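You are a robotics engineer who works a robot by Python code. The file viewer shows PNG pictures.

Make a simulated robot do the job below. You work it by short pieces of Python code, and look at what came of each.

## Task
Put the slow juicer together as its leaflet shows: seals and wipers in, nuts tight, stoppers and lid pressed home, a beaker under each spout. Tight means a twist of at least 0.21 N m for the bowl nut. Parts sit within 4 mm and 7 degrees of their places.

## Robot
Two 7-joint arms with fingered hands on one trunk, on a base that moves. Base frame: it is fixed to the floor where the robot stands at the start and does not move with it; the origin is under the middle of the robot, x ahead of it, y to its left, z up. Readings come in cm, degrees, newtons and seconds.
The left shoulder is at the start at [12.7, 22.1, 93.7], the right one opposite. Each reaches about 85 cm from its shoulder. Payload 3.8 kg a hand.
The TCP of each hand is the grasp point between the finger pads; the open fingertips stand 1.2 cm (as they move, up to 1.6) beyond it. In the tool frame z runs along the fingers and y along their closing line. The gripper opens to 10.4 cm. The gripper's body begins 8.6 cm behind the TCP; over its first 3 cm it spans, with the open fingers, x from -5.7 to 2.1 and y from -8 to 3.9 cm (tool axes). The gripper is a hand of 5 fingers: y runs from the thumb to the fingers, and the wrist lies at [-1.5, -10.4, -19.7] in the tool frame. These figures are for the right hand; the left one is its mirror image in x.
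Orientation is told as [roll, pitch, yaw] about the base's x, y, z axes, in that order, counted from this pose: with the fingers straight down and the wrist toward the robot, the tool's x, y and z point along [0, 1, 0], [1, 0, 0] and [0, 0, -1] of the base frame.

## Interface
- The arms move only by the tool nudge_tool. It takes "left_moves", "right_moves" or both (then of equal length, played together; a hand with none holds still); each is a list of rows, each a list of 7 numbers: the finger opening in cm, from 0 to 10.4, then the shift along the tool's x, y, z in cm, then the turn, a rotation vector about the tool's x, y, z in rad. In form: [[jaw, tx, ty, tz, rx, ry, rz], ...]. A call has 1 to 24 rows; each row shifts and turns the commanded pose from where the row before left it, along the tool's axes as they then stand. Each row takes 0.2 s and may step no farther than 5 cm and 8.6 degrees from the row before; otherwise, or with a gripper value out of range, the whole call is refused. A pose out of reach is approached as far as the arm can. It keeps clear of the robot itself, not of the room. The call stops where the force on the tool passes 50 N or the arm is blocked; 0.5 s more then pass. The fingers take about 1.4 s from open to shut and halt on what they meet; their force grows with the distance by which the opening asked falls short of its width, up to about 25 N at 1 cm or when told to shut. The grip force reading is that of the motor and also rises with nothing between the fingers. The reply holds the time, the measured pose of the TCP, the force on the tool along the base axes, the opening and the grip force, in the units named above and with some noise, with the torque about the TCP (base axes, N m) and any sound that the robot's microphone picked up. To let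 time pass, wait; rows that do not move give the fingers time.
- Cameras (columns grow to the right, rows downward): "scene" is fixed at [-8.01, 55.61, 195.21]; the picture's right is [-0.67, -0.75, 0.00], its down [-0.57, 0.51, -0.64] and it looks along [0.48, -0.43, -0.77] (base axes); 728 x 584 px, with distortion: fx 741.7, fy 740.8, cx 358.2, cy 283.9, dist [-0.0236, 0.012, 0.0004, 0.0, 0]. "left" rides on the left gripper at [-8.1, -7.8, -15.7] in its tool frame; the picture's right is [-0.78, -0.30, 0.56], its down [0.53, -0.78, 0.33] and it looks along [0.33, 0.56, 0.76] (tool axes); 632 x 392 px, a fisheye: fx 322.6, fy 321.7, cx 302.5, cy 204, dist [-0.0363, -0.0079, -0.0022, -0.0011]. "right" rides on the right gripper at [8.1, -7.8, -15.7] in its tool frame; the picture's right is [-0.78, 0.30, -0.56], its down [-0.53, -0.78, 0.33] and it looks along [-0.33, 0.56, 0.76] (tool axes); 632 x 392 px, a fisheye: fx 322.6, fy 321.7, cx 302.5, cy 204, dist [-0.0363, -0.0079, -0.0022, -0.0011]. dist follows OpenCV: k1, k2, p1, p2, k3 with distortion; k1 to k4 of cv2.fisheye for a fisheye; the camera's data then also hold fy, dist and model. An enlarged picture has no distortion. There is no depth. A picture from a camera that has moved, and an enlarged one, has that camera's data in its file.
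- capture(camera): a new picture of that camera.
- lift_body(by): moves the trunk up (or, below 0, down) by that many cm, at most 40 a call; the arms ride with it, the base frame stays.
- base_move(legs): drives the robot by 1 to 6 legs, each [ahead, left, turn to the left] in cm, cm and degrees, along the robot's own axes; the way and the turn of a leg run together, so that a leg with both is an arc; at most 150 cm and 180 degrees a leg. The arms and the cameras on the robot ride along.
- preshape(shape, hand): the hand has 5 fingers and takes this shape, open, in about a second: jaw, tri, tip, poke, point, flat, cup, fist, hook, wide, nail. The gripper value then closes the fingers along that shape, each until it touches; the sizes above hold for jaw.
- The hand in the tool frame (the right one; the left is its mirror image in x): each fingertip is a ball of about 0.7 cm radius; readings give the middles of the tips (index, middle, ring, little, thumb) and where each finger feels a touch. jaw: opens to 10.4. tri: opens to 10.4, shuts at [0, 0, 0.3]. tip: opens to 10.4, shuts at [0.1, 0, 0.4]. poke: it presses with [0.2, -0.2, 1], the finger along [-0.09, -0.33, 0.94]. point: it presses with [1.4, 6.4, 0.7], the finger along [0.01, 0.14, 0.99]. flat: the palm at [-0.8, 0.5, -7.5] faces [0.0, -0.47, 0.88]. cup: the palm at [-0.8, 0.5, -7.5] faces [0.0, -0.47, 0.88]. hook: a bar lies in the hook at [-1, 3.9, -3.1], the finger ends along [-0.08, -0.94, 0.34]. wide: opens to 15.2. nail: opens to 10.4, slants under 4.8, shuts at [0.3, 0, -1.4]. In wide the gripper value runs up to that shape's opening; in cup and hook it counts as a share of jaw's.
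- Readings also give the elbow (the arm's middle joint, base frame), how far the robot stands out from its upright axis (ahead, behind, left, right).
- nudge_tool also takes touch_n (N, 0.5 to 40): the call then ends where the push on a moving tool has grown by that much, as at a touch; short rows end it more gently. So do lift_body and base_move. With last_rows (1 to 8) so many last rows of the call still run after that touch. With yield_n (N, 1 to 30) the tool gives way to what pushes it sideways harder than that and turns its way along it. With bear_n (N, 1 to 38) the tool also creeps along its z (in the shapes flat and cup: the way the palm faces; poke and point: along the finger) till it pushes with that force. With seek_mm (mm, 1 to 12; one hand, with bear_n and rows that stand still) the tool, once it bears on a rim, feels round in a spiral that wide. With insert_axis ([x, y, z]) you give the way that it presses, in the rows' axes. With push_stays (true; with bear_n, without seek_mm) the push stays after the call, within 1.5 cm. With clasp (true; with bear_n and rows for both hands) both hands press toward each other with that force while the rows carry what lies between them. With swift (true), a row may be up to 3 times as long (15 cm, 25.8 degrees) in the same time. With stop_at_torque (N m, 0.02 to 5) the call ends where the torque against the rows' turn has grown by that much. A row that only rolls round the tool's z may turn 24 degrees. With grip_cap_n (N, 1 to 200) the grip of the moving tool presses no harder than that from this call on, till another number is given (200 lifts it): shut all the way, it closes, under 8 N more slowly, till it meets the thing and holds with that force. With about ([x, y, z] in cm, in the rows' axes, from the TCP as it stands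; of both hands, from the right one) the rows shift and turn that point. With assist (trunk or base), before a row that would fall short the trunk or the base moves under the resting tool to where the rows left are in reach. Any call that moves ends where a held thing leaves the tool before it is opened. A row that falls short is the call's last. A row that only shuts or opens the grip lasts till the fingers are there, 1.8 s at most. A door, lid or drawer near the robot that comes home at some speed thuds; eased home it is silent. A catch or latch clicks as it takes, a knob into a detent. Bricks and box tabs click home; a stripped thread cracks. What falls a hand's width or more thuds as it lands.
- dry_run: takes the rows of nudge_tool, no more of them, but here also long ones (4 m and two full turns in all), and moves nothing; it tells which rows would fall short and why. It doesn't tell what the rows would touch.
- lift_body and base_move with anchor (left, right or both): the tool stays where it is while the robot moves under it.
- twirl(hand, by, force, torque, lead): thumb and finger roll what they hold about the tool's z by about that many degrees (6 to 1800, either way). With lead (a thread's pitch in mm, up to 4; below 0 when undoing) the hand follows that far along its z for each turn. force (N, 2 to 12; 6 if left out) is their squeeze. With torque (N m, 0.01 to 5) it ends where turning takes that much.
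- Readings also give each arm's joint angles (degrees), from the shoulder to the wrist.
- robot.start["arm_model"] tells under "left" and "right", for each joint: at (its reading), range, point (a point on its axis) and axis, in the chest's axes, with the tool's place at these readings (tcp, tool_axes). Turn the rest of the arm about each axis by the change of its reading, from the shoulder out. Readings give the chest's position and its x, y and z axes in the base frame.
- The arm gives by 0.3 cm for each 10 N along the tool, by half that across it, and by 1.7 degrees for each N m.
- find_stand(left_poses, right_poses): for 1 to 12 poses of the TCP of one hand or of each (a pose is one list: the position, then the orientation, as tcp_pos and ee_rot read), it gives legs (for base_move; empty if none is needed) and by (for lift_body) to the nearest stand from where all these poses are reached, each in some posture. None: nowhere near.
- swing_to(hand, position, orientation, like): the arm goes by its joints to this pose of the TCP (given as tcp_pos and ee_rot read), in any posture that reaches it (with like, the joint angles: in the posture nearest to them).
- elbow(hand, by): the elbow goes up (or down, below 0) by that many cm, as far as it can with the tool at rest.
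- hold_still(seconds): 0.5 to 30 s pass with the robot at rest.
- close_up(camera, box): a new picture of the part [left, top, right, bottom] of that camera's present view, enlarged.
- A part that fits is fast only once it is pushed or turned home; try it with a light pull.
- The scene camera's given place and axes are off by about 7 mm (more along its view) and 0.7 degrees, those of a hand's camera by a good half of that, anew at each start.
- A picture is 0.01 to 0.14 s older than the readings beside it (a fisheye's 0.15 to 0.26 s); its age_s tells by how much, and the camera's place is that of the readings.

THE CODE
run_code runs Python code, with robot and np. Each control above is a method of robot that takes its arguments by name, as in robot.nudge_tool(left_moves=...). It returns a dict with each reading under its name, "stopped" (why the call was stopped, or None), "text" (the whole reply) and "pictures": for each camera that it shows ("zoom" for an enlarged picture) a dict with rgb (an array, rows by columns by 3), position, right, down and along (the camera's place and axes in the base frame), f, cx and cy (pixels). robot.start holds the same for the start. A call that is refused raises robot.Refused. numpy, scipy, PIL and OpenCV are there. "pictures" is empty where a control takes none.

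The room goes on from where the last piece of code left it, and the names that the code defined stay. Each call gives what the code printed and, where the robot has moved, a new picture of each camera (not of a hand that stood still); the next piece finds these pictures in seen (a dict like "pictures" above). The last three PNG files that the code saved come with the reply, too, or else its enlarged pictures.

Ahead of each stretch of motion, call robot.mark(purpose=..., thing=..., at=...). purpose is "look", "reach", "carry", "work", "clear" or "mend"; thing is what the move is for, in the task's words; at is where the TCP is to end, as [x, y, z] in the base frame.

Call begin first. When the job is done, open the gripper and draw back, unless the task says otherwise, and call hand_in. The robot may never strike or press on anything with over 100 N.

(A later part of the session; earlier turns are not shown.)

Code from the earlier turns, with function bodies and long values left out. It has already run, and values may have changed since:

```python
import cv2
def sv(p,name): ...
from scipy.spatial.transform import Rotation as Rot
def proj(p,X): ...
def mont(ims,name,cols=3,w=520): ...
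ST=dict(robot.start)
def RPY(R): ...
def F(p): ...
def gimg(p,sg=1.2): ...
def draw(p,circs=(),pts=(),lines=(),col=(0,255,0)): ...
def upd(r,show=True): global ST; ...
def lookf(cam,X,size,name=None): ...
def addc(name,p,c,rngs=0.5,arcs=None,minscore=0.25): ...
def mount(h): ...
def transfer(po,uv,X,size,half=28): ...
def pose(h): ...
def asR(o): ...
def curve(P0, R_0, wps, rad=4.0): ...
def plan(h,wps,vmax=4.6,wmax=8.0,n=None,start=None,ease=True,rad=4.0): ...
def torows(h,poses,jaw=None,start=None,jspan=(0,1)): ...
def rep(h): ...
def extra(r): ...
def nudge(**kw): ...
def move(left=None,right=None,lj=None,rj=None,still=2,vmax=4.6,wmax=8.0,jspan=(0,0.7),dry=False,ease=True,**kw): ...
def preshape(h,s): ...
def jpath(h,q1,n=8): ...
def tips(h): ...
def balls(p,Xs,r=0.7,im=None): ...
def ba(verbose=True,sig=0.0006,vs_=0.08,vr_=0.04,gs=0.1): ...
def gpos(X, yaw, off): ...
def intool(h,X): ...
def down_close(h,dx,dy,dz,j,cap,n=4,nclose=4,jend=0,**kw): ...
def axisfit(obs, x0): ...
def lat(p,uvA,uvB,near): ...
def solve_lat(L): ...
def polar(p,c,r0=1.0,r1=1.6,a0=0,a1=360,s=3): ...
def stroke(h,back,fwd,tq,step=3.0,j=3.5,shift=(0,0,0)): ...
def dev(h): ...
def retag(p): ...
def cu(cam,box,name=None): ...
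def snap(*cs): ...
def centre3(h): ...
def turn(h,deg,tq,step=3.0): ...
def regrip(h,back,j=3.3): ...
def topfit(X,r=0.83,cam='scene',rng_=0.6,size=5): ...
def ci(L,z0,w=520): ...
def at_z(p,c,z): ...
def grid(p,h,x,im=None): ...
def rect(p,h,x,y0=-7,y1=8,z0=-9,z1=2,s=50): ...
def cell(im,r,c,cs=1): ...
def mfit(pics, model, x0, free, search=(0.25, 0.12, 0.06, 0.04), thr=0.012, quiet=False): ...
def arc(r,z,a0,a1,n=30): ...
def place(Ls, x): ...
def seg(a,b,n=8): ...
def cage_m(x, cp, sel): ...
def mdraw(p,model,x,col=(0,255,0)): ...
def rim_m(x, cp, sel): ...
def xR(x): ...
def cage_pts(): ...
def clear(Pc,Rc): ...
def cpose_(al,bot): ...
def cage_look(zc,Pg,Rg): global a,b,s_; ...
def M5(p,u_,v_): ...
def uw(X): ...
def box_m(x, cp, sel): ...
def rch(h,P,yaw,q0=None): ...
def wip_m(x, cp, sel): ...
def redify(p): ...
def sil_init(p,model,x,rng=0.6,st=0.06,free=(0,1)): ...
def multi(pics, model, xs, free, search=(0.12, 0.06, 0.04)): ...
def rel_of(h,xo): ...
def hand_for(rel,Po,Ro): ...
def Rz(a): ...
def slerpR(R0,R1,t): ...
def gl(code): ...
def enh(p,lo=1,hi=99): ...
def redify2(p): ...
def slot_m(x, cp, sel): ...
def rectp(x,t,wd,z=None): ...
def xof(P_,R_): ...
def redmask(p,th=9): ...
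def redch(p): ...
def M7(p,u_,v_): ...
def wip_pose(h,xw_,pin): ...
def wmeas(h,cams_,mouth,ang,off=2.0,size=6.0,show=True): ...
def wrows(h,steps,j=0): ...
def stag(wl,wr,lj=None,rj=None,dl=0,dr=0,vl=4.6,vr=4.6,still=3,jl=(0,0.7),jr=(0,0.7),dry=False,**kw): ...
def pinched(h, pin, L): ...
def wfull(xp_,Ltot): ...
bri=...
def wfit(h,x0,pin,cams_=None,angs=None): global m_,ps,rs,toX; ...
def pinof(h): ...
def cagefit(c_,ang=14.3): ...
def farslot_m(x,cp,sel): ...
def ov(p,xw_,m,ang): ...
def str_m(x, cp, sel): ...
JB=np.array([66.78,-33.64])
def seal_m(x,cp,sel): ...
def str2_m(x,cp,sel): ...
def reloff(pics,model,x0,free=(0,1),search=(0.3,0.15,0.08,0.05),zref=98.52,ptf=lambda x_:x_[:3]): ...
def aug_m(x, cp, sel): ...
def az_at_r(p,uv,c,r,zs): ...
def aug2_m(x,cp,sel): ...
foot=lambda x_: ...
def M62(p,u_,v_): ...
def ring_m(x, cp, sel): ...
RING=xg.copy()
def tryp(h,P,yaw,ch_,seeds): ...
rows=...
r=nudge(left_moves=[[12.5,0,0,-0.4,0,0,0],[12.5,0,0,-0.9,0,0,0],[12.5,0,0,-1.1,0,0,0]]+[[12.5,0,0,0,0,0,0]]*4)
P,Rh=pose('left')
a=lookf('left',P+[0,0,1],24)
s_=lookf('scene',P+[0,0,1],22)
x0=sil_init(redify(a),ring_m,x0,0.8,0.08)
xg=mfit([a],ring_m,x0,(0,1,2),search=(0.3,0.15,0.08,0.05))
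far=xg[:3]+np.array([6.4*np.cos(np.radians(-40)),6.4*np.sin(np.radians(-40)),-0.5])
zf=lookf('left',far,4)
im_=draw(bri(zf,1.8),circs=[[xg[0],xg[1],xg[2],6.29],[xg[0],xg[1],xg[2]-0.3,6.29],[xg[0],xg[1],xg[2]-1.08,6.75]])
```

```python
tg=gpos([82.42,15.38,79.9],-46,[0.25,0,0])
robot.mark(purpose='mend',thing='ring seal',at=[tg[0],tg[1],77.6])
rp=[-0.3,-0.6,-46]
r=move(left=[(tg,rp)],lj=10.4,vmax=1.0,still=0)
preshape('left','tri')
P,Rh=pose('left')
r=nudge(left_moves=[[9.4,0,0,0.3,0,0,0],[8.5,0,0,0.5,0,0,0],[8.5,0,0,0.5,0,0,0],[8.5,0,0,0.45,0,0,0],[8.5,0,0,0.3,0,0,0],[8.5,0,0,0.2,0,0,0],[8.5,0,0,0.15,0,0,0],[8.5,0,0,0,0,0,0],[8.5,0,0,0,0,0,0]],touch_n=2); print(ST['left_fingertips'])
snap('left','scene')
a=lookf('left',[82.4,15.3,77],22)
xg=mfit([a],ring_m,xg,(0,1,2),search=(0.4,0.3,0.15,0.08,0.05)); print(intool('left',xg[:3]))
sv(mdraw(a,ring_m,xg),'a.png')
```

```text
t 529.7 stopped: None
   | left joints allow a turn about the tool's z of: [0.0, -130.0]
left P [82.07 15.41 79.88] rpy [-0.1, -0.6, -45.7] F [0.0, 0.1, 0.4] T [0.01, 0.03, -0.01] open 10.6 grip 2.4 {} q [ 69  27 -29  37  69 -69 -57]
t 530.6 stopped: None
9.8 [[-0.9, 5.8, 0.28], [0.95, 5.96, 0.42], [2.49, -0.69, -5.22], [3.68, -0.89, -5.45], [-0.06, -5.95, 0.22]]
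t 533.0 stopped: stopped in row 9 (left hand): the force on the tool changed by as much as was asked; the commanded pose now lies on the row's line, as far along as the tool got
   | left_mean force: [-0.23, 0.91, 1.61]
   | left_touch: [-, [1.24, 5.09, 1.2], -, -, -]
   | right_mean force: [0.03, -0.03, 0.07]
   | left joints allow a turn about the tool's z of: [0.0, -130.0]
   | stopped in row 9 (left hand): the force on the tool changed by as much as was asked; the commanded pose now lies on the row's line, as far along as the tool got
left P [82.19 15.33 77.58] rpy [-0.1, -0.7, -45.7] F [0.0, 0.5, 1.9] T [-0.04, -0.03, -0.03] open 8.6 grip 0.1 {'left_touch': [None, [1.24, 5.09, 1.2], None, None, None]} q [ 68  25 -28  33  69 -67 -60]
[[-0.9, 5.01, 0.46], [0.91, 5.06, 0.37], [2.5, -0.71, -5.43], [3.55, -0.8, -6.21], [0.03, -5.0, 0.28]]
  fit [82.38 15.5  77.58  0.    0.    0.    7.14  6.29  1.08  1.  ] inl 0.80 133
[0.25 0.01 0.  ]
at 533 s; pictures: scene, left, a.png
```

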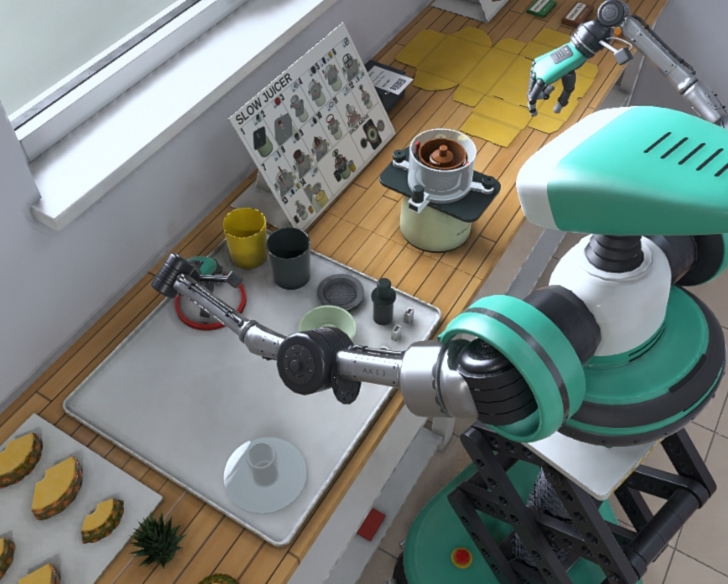

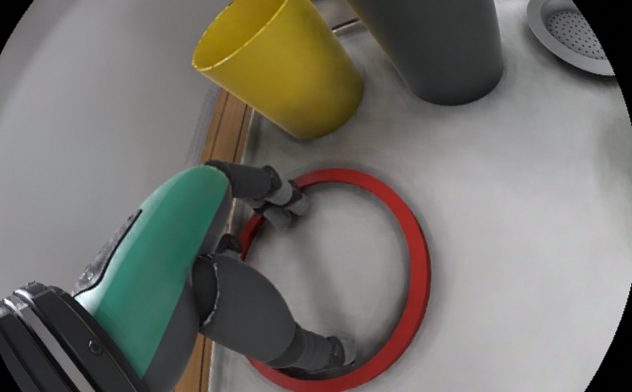

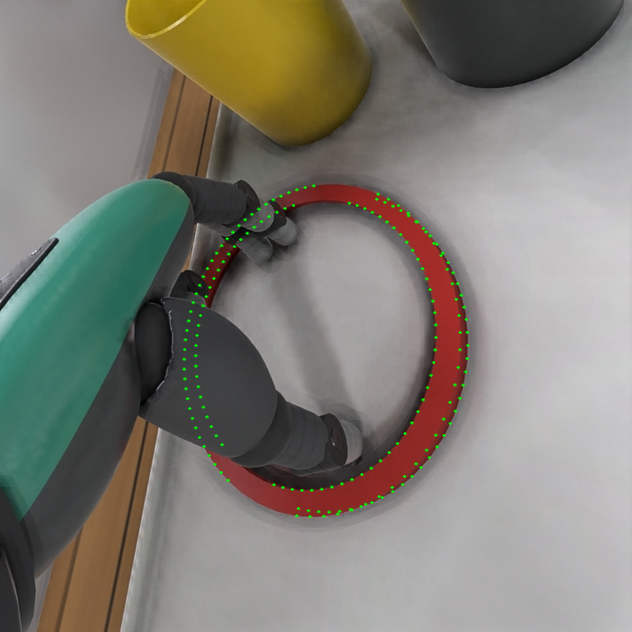

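```python
robot.mark(purpose='reach',thing='ring seal',at=[82.33,15.47,77.62])
r=nudge(left_moves=[[9.0,0.2,0,-0.05,0,0,0],[10.4,0,0,0,0,0,0]]+[[10.4,0,0,0,0,0,0]]*5,grip_cap_n=15); print(ST['left_fingertips'])
snap('left')
a=lookf('left',[82.4,15.3,77],22)
xg=mfit([a],ring_m,xg,(0,1,2),search=(0.4,0.3,0.15,0.08,0.05)); print(intool('left',xg[:3]))
sv(mdraw(a,ring_m,xg),'a.png')
```

```text
t 539.7 stopped: None
   | left_mean force: [-0.06, 0.38, 0.85]
   | left_touch: [-, [0.97, 7.03, 0.0], -, -, [-0.48, -5.42, 0.38]]
   | right_mean force: [-0.11, -0.18, -0.17]
   | left joints allow a turn about the tool's z of: [0.0, -120.0]
left P [82.31 15.44 77.61] rpy [-0.1, -0.5, -46.0] F [0.8, 0.3, 0.7] T [0.05, 0.01, -0.02] open 9.84 grip 0.1 {'left_touch': [None, [0.97, 7.03, 0.0], None, None, [-0.48, -5.42, 0.38]]} q [ 70  25 -28  31  69 -67 -61]
[[-0.89, 5.92, 0.3], [0.85, 6.16, 0.33], [2.5, -0.71, -5.43], [3.55, -0.8, -6.21], [-0.01, -4.76, 0.4]]
  fit [82.63 15.25 77.36  0.    0.    0.    7.14  6.29  1.08  1.  ] inl 0.42 93
[0.09 0.35 0.26]
at 540 s; pictures: scene, left, a.png
```

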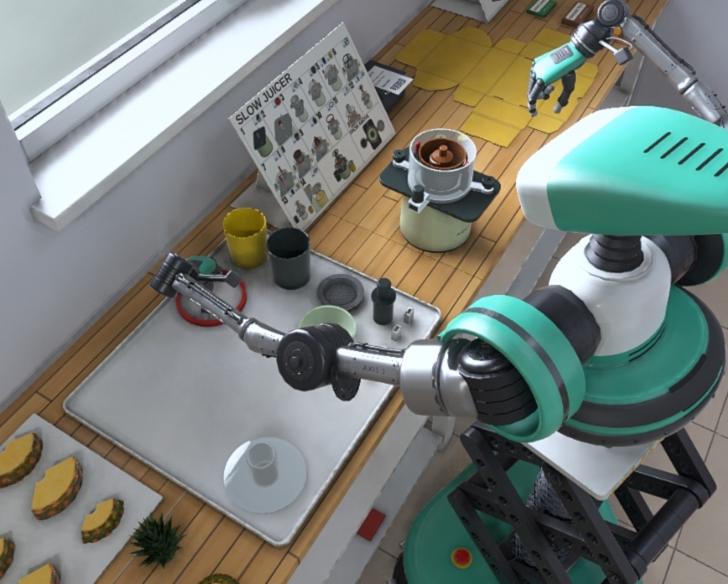

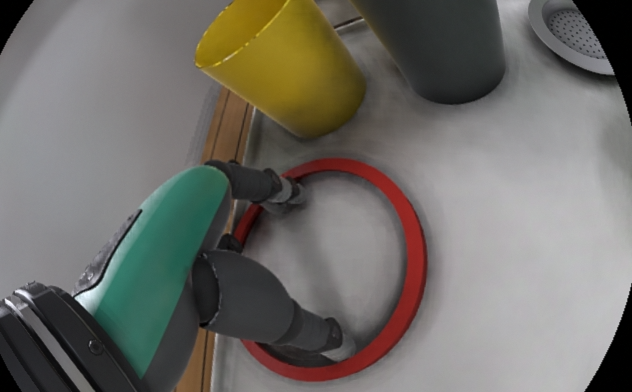

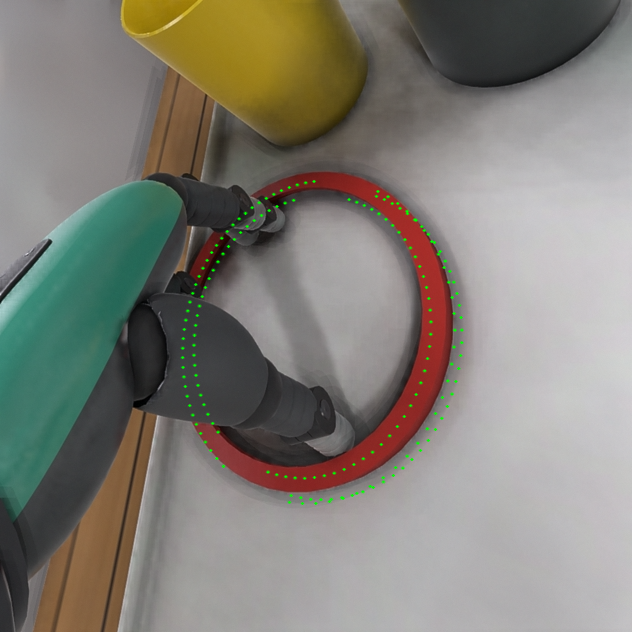

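```python
robot.mark(purpose='carry',thing='ring seal',at=[82.3,15.4,79.6])
r=nudge(left_moves=[[10.4,0,0,-0.3,0,0,0],[10.4,0,0,-0.7,0,0,0],[10.4,0,0,-0.7,0,0,0],[10.4,0,0,-0.3,0,0,0]]+[[10.4,0,0,0,0,0,0]]*3); print(ST['left_fingertips'])
snap('left','scene'); P,Rh=pose('left')
a=lookf('left',P,22); s_=lookf('scene',P,22)
x0=xg.copy(); x0[:3]=P+Rh@[0.1,0.75,0]; x0=sil_init(redify(a),ring_m,x0,0.8,0.08)
xg=mfit([a],ring_m,x0,(0,1,2,3,4),search=(0.4,0.3,0.15,0.08,0.05)); print(intool('left',xg[:3]))
mont([mdraw(a,ring_m,xg),mdraw(s_,ring_m,xg)],'a.png',2,700)
```

```text
t 541.4 stopped: None
   | left_mean force: [-0.08, -0.31, -0.15]
   | left_touch: [-, [1.02, 6.72, 0.15], -, -, [-0.47, -5.89, 0.12]]
   | right_mean force: [-0.11, 0.0, -0.14]
   | left joints allow a turn about the tool's z of: [0.0, -130.0]
left P [82.31 15.55 79.78] rpy [-0.3, -0.6, -45.7] F [0.2, 0.6, -0.1] T [0.02, -0.03, 0.0] open 9.84 grip 0.0 {'left_touch': [None, [1.02, 6.72, 0.15], None, None, [-0.47, -5.89, 0.12]]} q [ 69  26 -28  35  69 -69 -58]
[[-0.89, 5.92, 0.3], [0.95, 5.94, 0.42], [2.5, -0.71, -5.43], [3.55, -0.8, -6.21], [-0.15, -5.11, 0.29]]
  fit [82.77 15.13 79.85  1.32  0.09  0.    7.14  6.29  1.08  1.  ] inl 0.84 142
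[ 0.04  0.63 -0.06]
at 541 s; pictures: scene, left, a.png
```

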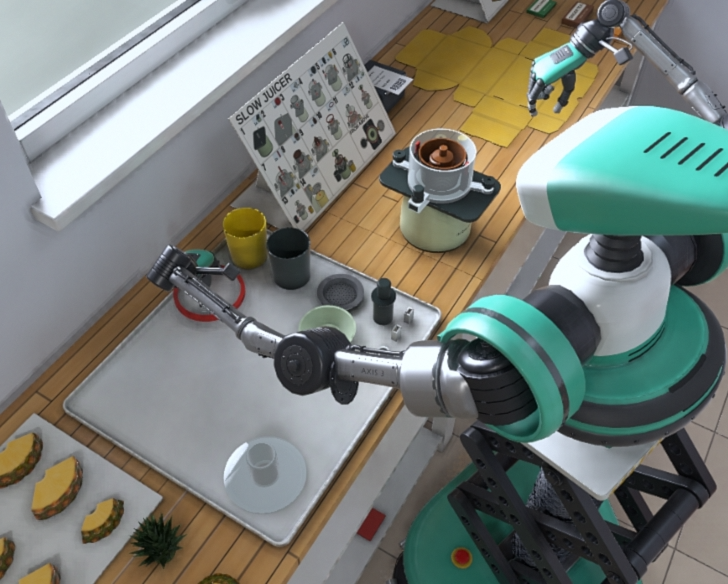

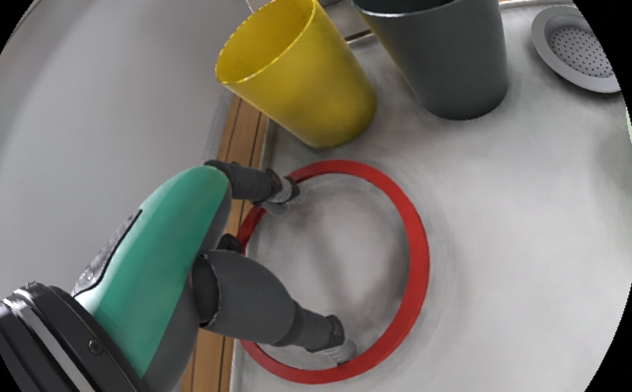

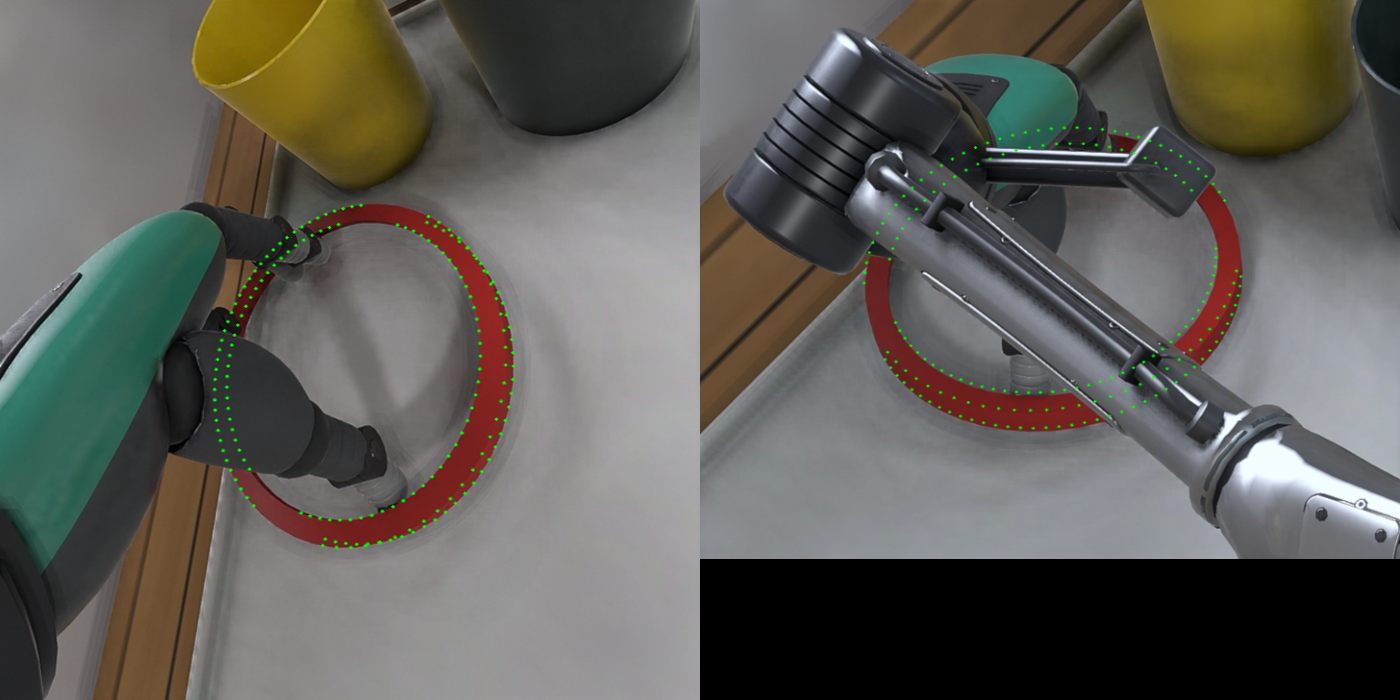

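```python
ok=True
for i in range(2):
    r=upd(robot.hold_still(seconds=1.0),False); print(r['t'],ST['left_fingertips'][0],ST['left_fingertips'][1],ST['left_fingertips'][4],r.get('left_touch'),ST['left_opening'])
    ok&=bool(r.get('left_touch') and r['left_touch'][4] and (r['left_touch'][0] or r['left_touch'][1]))
snap('left'); a=lookf('left',P,22)
xg=mfit([a],ring_m,xg,(0,1,2,3,4),search=(0.4,0.3,0.15,0.08,0.05)); print(intool('left',xg[:3]),ok)
REL=rel_of('left',xg); Pt,Rt=hand_for(REL,[JB[0],JB[1],98.52+1.08+0.9],Rz(3)); rp=list(RPY(Rt)); print(Pt,rp)
wp=[((80,14,93),-46,6),((72,-14,103),-44,9),((Pt[0],Pt[1],103),rp,2),(Pt,rp)]
r=move(left=wp,dry=True,vmax=3.2)
sv(mdraw(a,ring_m,xg),'a.png')
```

```text
542.4 [-0.89, 5.92, 0.3] [0.95, 5.94, 0.42] [-0.15, -5.11, 0.29] [None, [0.99, 6.74, 0.1], None, None, [-0.5, -5.8, 0.0]] 9.8
543.4 [-0.89, 5.92, 0.3] [0.7, 5.87, 0.48] [-0.15, -5.11, 0.29] [None, [0.91, 6.7, 0.18], None, None, [-0.43, -5.81, 0.05]] 9.82
  fit [82.68 15.16 79.84  1.92 -0.12  0.    7.14  6.29  1.08  1.  ] inl 0.84 140
[-0.01  0.54 -0.05] True
[ 66.39 -33.27 100.43] [np.float64(-1.6284452689880904), np.float64(-1.88804574965085), np.float64(-42.668984046523086)]
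24 rows; every row is in reach
left fingertips at the last pose, as now bent (base frame): [[69.9, -38.0, 100.2], [71.1, -36.7, 100.0], [67.3, -30.8, 105.6], [68.0, -29.8, 106.3], [62.3, -30.0, 99.7]]
at 543 s; pictures: scene, a.png
```

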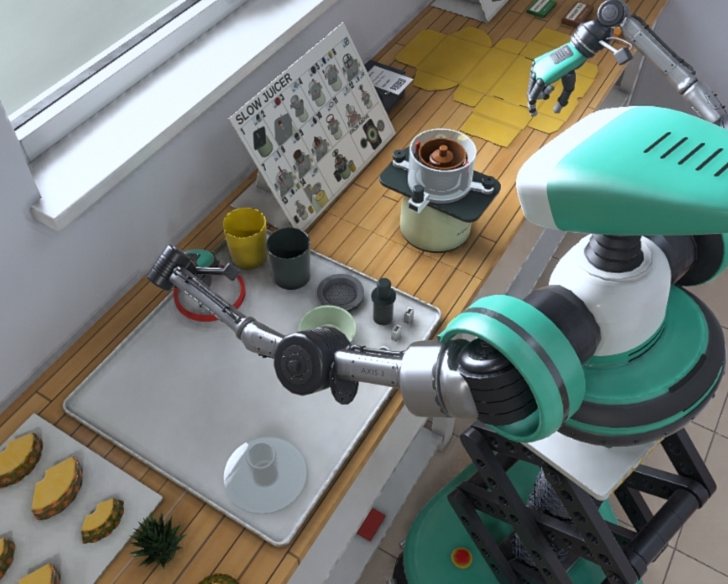

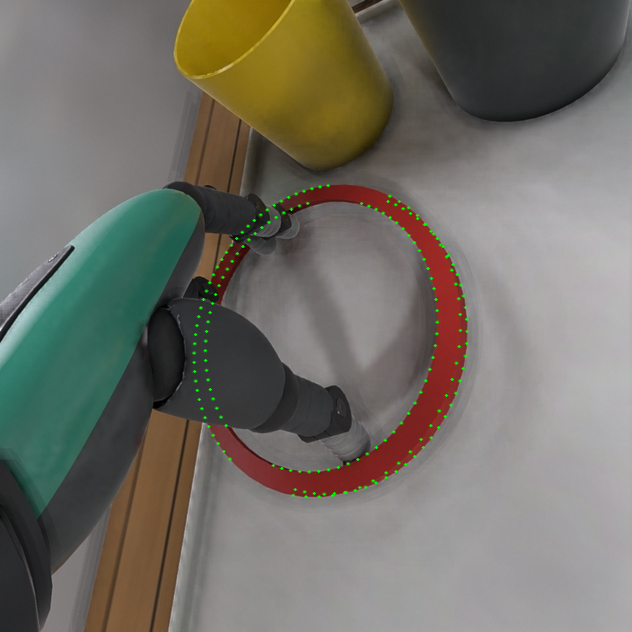

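```python
robot.mark(purpose='carry',thing='ring seal',at=list(map(float,Pt)))
r=move(left=wp,vmax=3.2,still=4); print(ST['left_fingertips'])
snap(); P,Rh=pose('left'); Rg=Rh@REL[1].T; Pg=P-Rg@REL[0]
a,b,s_=[lookf(c_,[JB[0],JB[1],99],19) for c_ in ('left','right','scene')]
x0=xg.copy(); x0[:5]=xof(Pg,Rg)[:5]
xg=mfit([redify(a)],ring_m,x0,(0,1,2,3,4),search=(0.4,0.3,0.15,0.08,0.05)); print(intool('left',xg[:3]))
mont([mdraw(p,ring_m,xg) for p in (a,b,s_)],'a.png',3,620)
```

```text
t 548.5 stopped: None
   | left_mean force: [-0.12, 0.21, -0.46]
   | left_touch: [-, [0.98, 6.71, 0.09], -, -, [-0.44, -5.77, -0.03]]
   | right_mean force: [0.57, -0.22, 0.01]
   | left joints allow a turn about the tool's z of: [70.0, -70.0]
left P [ 66.19 -33.28 100.27] rpy [-1.5, -1.9, -43.0] F [-0.3, -0.4, -0.6] T [-0.01, 0.0, -0.02] open 9.82 grip 0.0 {'left_touch': [None, [0.98, 6.71, 0.09], None, None, [-0.44, -5.77, -0.03]]} q [ 85  -1 -61  80  52 -80  28]
[[-0.89, 5.92, 0.3], [0.94, 5.86, 0.4], [2.5, -0.71, -5.43], [3.55, -0.8, -6.21], [-0.15, -5.11, 0.29]]
  fit [ 66.58 -33.67 100.48   1.16  -0.09   0.     7.14   6.29   1.08   1.  ] inl 0.68 114
[-0.03  0.55 -0.19]
at 548 s; pictures: scene, left, a.png
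```

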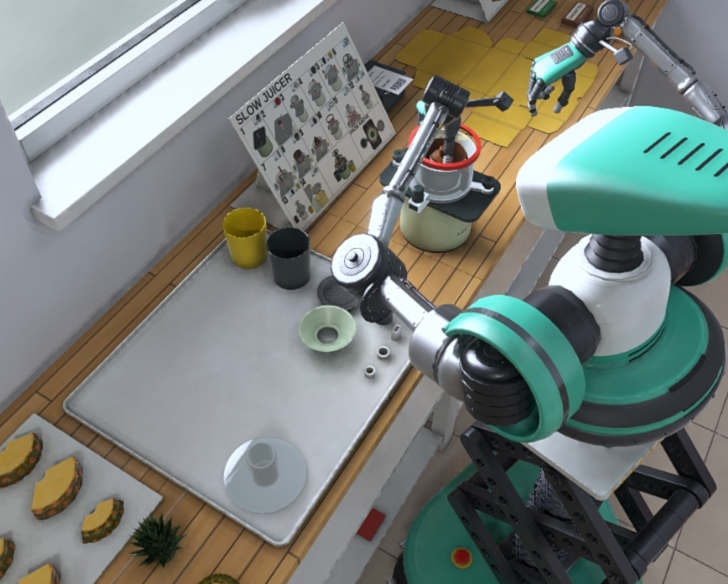

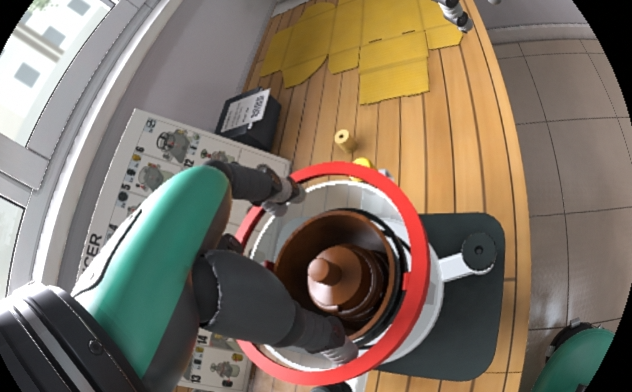

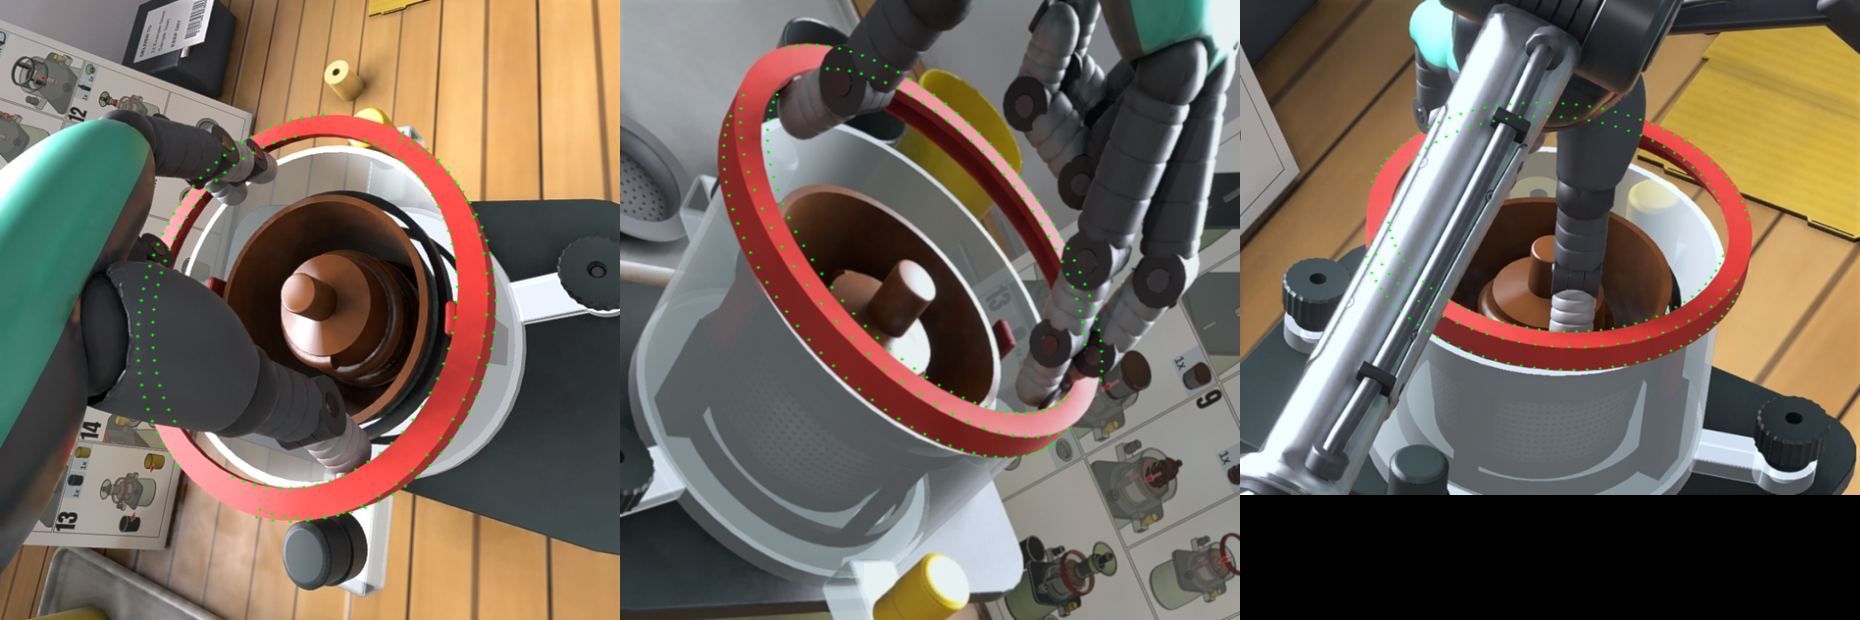

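```python
def ring2_m(x,cp,sel):
    if sel is None: sel=np.degrees(np.arctan2(cp[1]-x[1],cp[0]-x[0]))
    a_=sel; L=[arc(x[6],0,a_+85,a_+275,50),arc(x[7],0,a_-75,a_+75,40),arc(x[6],-x[8],a_-70,a_+70,40)]
    return place(L,x),sel
rs=[redify(p) for p in (a,b,s_)]
xs3=multi(rs,ring2_m,[xg.copy() for _ in range(3)],(2,3,4),search=(0.3,0.15,0.08,0.05))
def bowl_m(x,cp,sel):
    # rim centre X,Y,Z ; wall silhouettes, foot of the bowl, knob
    if sel is None:
        d=np.hypot(cp[0]-x[0],cp[1]-x[1]); sel=(np.degrees(np.arctan2(cp[1]-x[1],cp[0]-x[0])),np.degrees(np.arccos(min(6.6/d,1))))
    a_,t=sel; L=[]
    if x[6]>0: L+=[arc(6.6,0,0,356,60),arc(6.29,0,0,356,60)]
    for s_1 in (-1,1):
        c_=np.radians(a_+s_1*t); L.append(seg([6.6*np.cos(c_),6.6*np.sin(c_),-2.0],[6.6*np.cos(c_),6.6*np.sin(c_),-7],16))
    L+=[arc(6.6,-8.35,a_-t*0.7,a_+t*0.7,30),arc(0.8,0.27,0,345,24)]
    return place(L,x),sel
def reloff2(pics,objs,ptf=lambda x_:x_[:3],rim=1):
    A=[];B=[];fits=[]
    for p,xo in zip(pics,objs):
        xr=mfit([p],bowl_m,[JB[0],JB[1],98.52,0,0,0,rim],(0,1),search=(0.3,0.12,0.06,0.04),quiet=True); fits.append(xr); X=ptf(xo)
        d=X[:2]-xr[:2]; v=X-F(p)['position']; hv=v[:2]/np.hypot(*v[:2]); n=np.array([-hv[1],hv[0]]); k=np.hypot(*v[:2])/-v[2]
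        print(p['cam'],'bowl',np.round(xr[:2],2),'off',np.round(d,2),'lat %.2f'%(d@n))
        A+=[np.r_[n,0],0.6*np.r_[hv,k]]; B+=[d@n,0.6*(d@hv)]
    s,*_=np.linalg.lstsq(np.array(A+[[0,0,0.3]]),np.array(B+[0]),rcond=None); print('offset',np.round(s,2),'res',np.round(np.array(A)@s-B,2)); return s,fits
s,fits=reloff2((a,b,s_),xs3)
mont([mdraw(dict(p,rgb=mdraw(p,ring2_m,x_)),bowl_m,f_,(0,0,255)) for p,x_,f_ in zip((a,b,s_),xs3,fits)],'a.png',3,620)
```

```text
fit [ 66.58 -33.67 100.53   1.55  -0.65   0.     7.14   6.29   1.08   1.    66.56 -33.68  66.38 -33.76  66.51 -33.77] inl 0.68 293
left bowl [ 66.83 -33.63] off [-0.26 -0.05] lat -0.04
right bowl [ 66.61 -33.71] off [-0.23 -0.05] lat 0.16
scene bowl [ 66.81 -33.74] off [-0.3  -0.03] lat -0.25
offset [-0.26 -0.05 -0.  ] res [-0.01  0.    0.02 -0.01  0.02  0.02]
at 548 s; pictures: a.png
```

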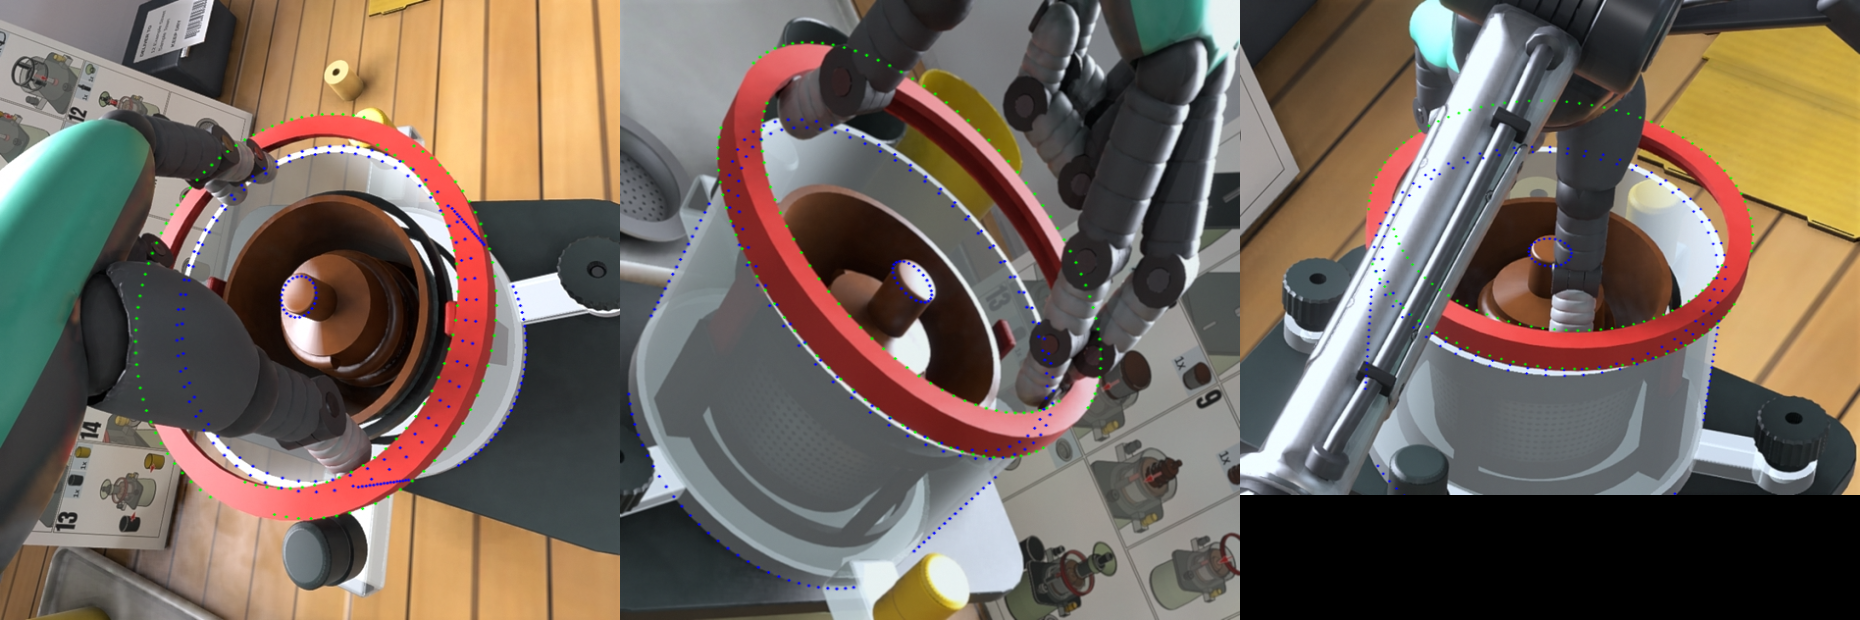

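```python
xg=xs3[0]; REL=rel_of('left',xg); tgt=xg[:2]+[0.27,0.05]; poses=[]
for t,z in [(0.45,100.4),(0.9,100.15),(1,99.9),(1,99.65),(1,99.45),(1,99.25),(1,99.05),(1,98.9),(1,98.78)]:
    poses.append(hand_for(REL,np.r_[xg[:2]+(tgt-xg[:2])*t,z],slerpR(xR(xg),np.eye(3),t)))
robot.mark(purpose='carry',thing='ring seal',at=list(map(float,poses[-1][0])))
r=nudge(left_moves=torows('left',poses)+[[10.4,0,0,0,0,0,0]]*3,touch_n=2); print(ST['left_fingertips'])
snap(); P,Rh=pose('left'); Rg=Rh@REL[1].T; Pg=P-Rg@REL[0]
a,b,s_=[lookf(c_,[JB[0],JB[1],98],19) for c_ in ('left','right','scene')]
x0=xg.copy(); x0[:5]=xof(Pg,Rg)[:5]; print(x0[:5])
rs=[redify(p) for p in (a,b,s_)]
xs3=multi(rs,ring2_m,[x0.copy() for _ in range(3)],(2,3,4),search=(0.3,0.15,0.08,0.05))
s,fits=reloff2((a,b,s_),xs3,rim=0)
mont([mdraw(dict(p,rgb=mdraw(p,ring2_m,x_)),bowl_m,f_,(0,0,255)) for p,x_,f_ in zip((a,b,s_),xs3,fits)],'a.png',3,620)
```

```text
t 551.2 stopped: None
   | left_mean force: [0.41, -1.05, 17.17]
   | left_touch: [[-1.2, 6.3, 0.39], [0.96, 6.32, -0.06], -, -, -]
   | right_mean force: [-0.05, -0.12, 0.02]
   | left joints allow a turn about the tool's z of: [70.0, -80.0]
left P [ 66.26 -33.26  99.62] rpy [-3.2, -1.5, -43.0] F [-0.9, -0.5, 11.9] T [0.54, 0.38, 0.02] open 9.61 grip 0.1 {'left_touch': [[-1.2, 6.3, 0.39], [0.96, 6.32, -0.06], None, None, None]} q [ 84  -1 -60  79  52 -79  27]
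[[-0.79, 5.63, 0.44], [0.97, 5.63, 0.41], [2.5, -0.71, -5.43], [3.55, -0.8, -6.21], [0.02, -5.95, 0.21]]
[ 66.64 -33.65  99.88   0.58   0.8 ]
  fit [ 66.64 -33.65  99.74   1.6    0.97   0.     7.14   6.29   1.08   1.    66.76 -33.54  66.94 -33.44  66.75 -33.95] inl 0.61 137
left bowl [ 66.9  -33.62] off [-0.14  0.08] lat 0.08
right bowl [ 66.68 -33.61] off [0.25 0.17] lat -0.11
scene bowl [ 66.72 -33.61] off [ 0.04 -0.34] lat -0.19
offset [-0.08 -0.06  0.17] res [-0.14  0.11  0.14 -0.03  0.09 -0.04]
at 552 s; pictures: scene, left, a.png
```

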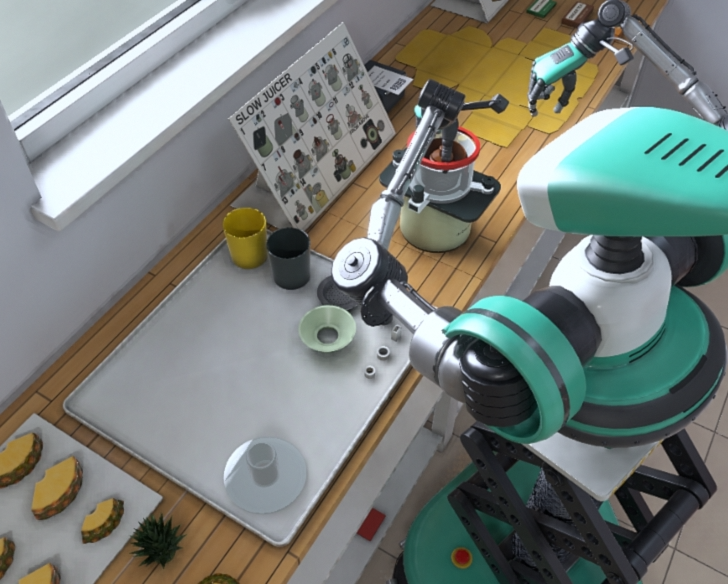

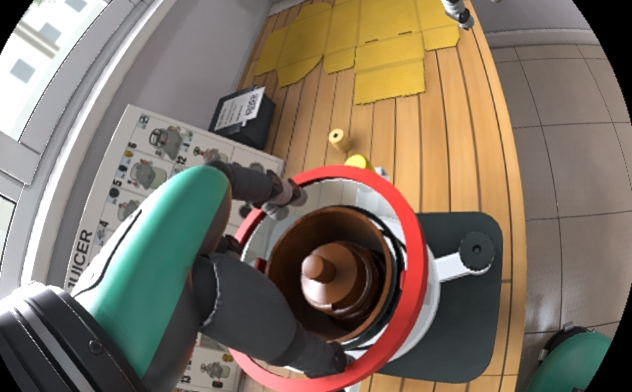

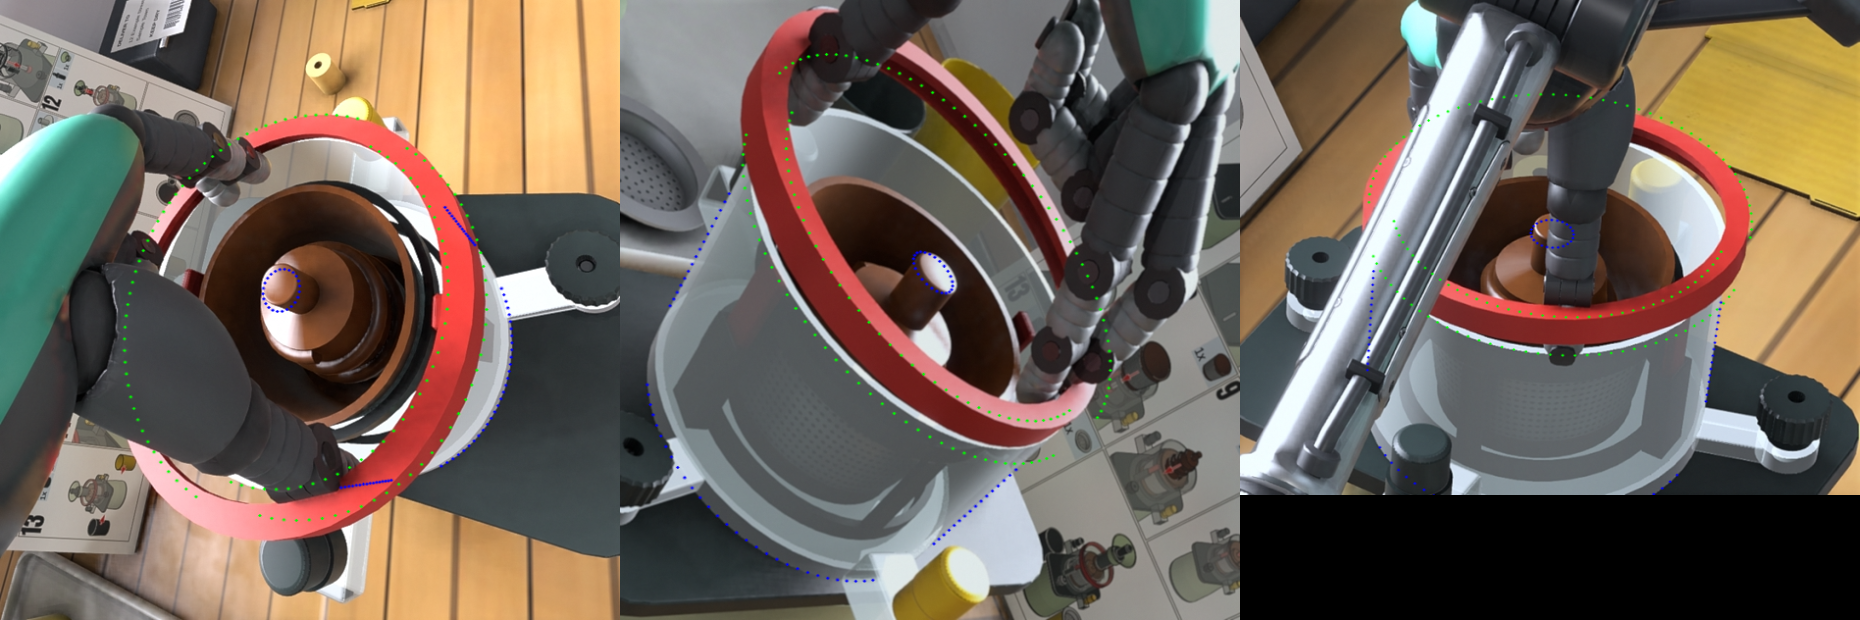

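```python
yv=Rh[:,1]; xv=Rh[:,0]; best=[]
for th in np.arange(-12,12.1,1.5):
  for ph in (-4,0,4):
    Rr=Rot.from_rotvec(np.radians(th)*xv+np.radians(ph)*yv).as_matrix(); piv=P+Rh@[0,6.3,-0.1]
    x0=xg.copy(); x0[:5]=xof(piv+Rr@(-6.29*np.r_[yv[:2],0]),Rr)[:5]; sc=0
    for q in rs:
        f_=F(q); G=gimg(q); uv=proj(f_,np.concatenate(ring2_m(x0,f_['position'],None)[0])).astype(np.float32)
        gx=cv2.GaussianBlur(np.linalg.norm(np.dstack(np.gradient(G,axis=(0,1))),axis=2).astype(np.float32),(0,0),4); sc+=cv2.remap(gx,uv[:,0][None].copy(),uv[:,1][None].copy(),1).mean()
    best.append((sc,th,ph,x0))
best.sort(key=lambda t:-t[0]); print([(round(float(t[0]),3),t[1],t[2]) for t in best[:4]])
xs3=multi(rs,ring2_m,[best[0][3].copy() for _ in range(3)],(2,3,4),search=(0.5,0.3,0.15,0.08,0.05))
s,fits=reloff2((a,b,s_),xs3,rim=0); print(intool('left',xs3[0][:3]))
zt=P+Rh@[0,-6,0]; zi=P+Rh@[0,6,0]
mont([mdraw(p,ring2_m,x_) for p,x_ in zip((a,b,s_),xs3)]+[lookf('scene',zt,7),lookf('right',zt,7),lookf('right',zi,7)],'a.png',3,620)
```

```text
[(0.452, np.float64(6.0), 0), (0.377, np.float64(4.5), -4), (0.375, np.float64(9.0), 4), (0.372, np.float64(7.5), 0)]
  fit [ 66.32 -33.26 100.58   3.29   4.62   0.     7.14   6.29   1.08   1.    66.52 -33.29  66.26 -33.49  66.32 -33.18] inl 0.63 277
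left bowl [ 66.9  -33.62] off [-0.38  0.33] lat 0.34
right bowl [ 66.68 -33.61] off [-0.42  0.12] lat 0.42
scene bowl [ 66.72 -33.61] off [-0.4   0.43] lat -0.03
offset [-0.3   0.32 -0.11] res [-0.01  0.    0.01  0.01  0.01  0.01]
[ 0.1   0.23 -0.96]
at 555 s; pictures: a.png
```

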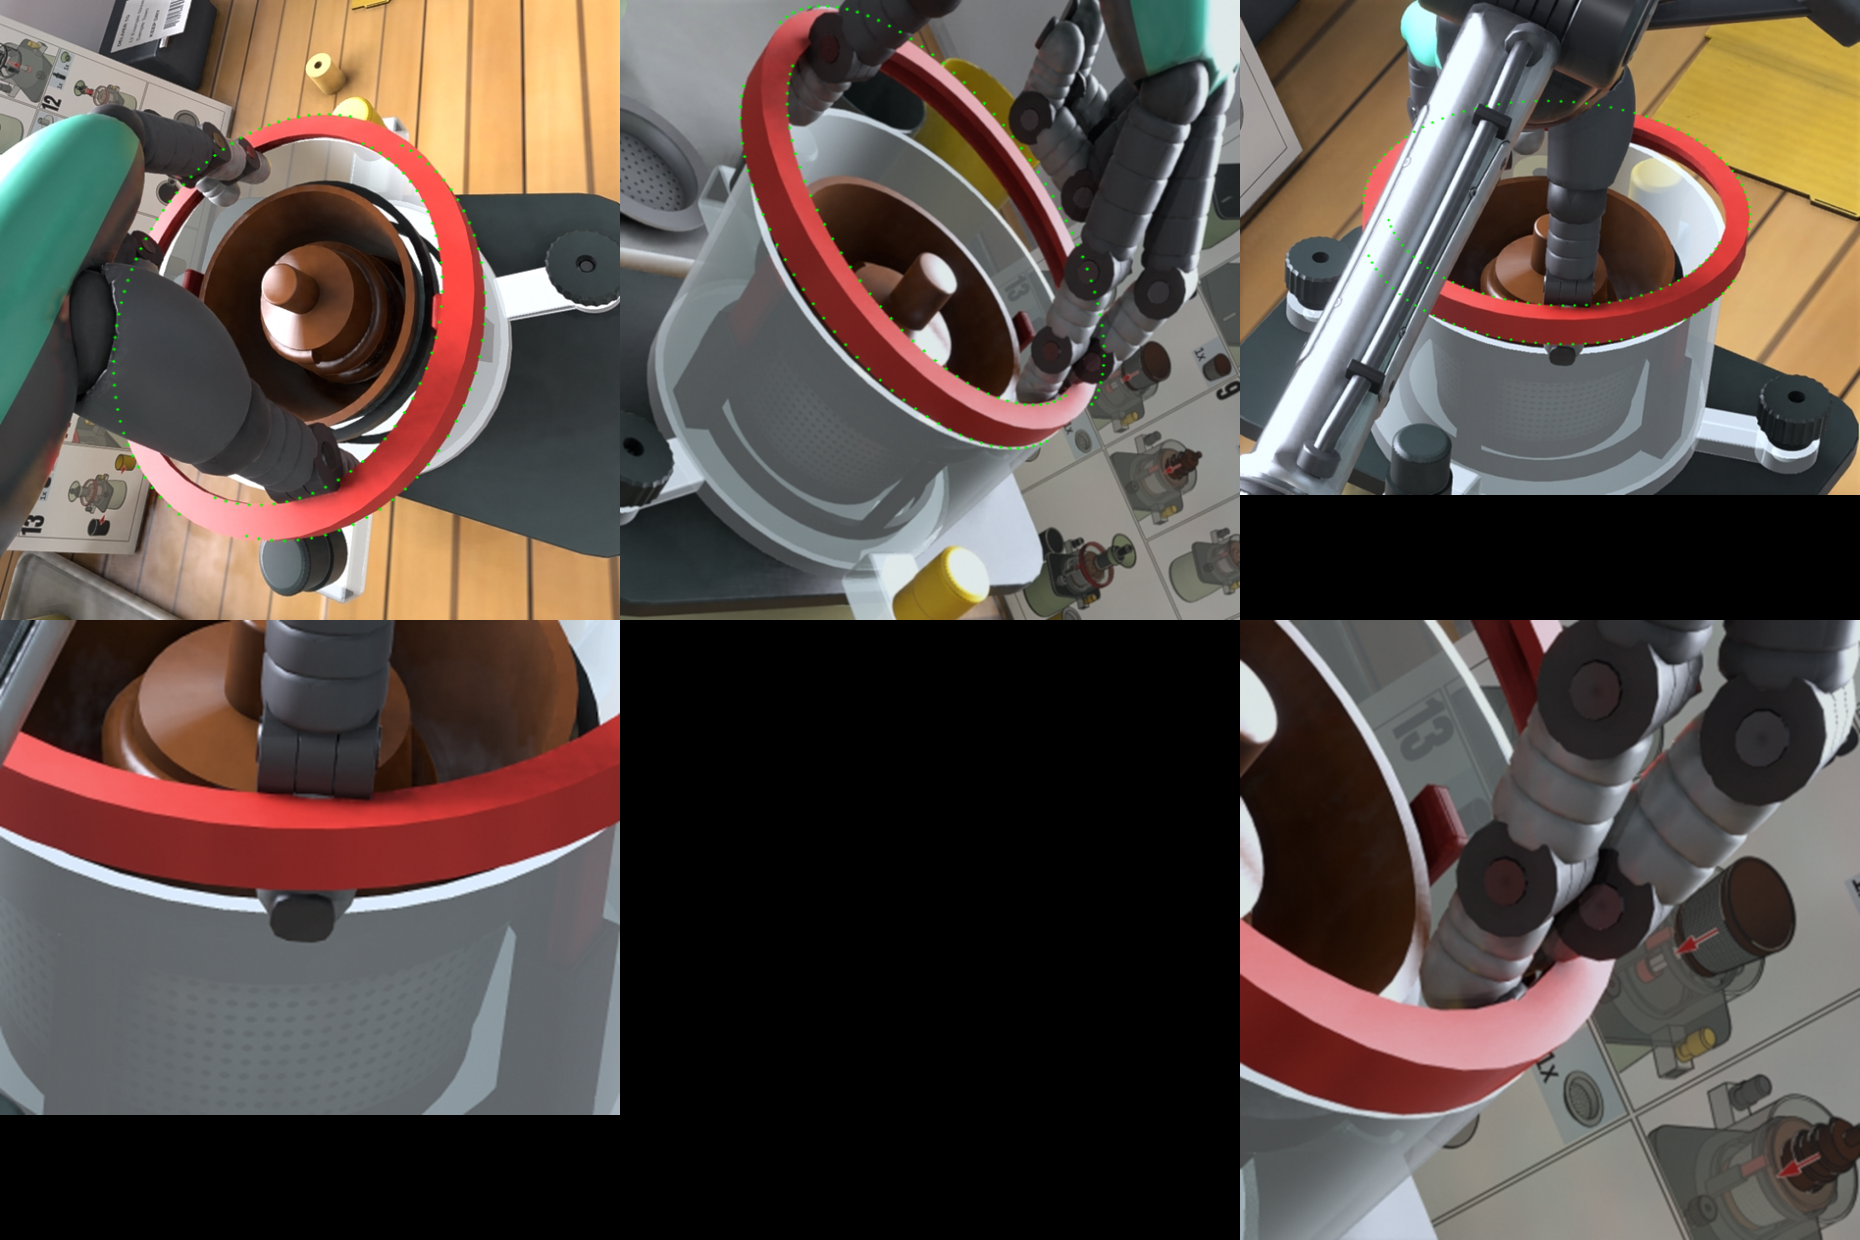

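```python
print(poses[-1][0],RPY(poses[-1][1]))
r=upd(robot.hold_still(seconds=0.5)); extra(r); rep('left'); print(ST['left_fingertips']); print(r['text'][:700])
```

```text
[ 66.46 -33.24  98.51] [ -3.08  -2.48 -42.94]
t 558.1 stopped: None
   | left_mean force: [0.35, -0.5, 16.26]
   | right_mean force: [0.08, -0.07, -0.28]
left P [ 66.27 -33.26  99.62] rpy [-3.2, -1.6, -43.0] F [1.2, -2.1, 20.6] T [0.84, 0.91, 0.01] open 9.61 grip 0.1 {'left_touch': [[-1.2, 6.3, 0.39], [0.96, 6.32, -0.06], None, None, None]} q [ 84  -1 -60  79  52 -79  27]
[[-0.79, 5.63, 0.44], [0.97, 5.63, 0.41], [2.5, -0.71, -5.43], [3.55, -0.8, -6.21], [0.02, -5.95, 0.21]]
t: 558.1
left_tcp_pos: [66.27, -33.26, 99.62]
left_ee_rot: [-3.2, -1.6, -43.0]
left_wrist_force: [1.2, -2.1, 20.6]
left_mean force: [0.35, -0.5, 16.26]
left_ft_torque: [0.84, 0.91, 0.01]
left_opening: 9.61
left_finger_force: 0.1
left_shape: tri
left_fingertips: [[-0.79, 5.63, 0.44], [0.97, 5.63, 0.41], [2.5, -0.71, -5.43], [3.55, -0.8, -6.21], [0.02, -5.95, 0.21]]
left_joint angles: [83.9, -1.2, -60.5, 78.7, 52.0, -78.8, 26.9]
left_elbow: [47.65, 3.69, 106.45]
right_tcp_pos: [59.82, -56.83, 100.22]
right_ee_rot: [-0.2, 0.1, 59.7]
right_wrist_force: [-0.1, 0.2, 0.0]
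right_mean force: [0.08, -0.07, -0.28]
right_ft_torque: [0.03, 0.04, 0.02]
right_opening: 3.5
right_finger_force: 0.1
right_shap
at 558 s; pictures: scene
```

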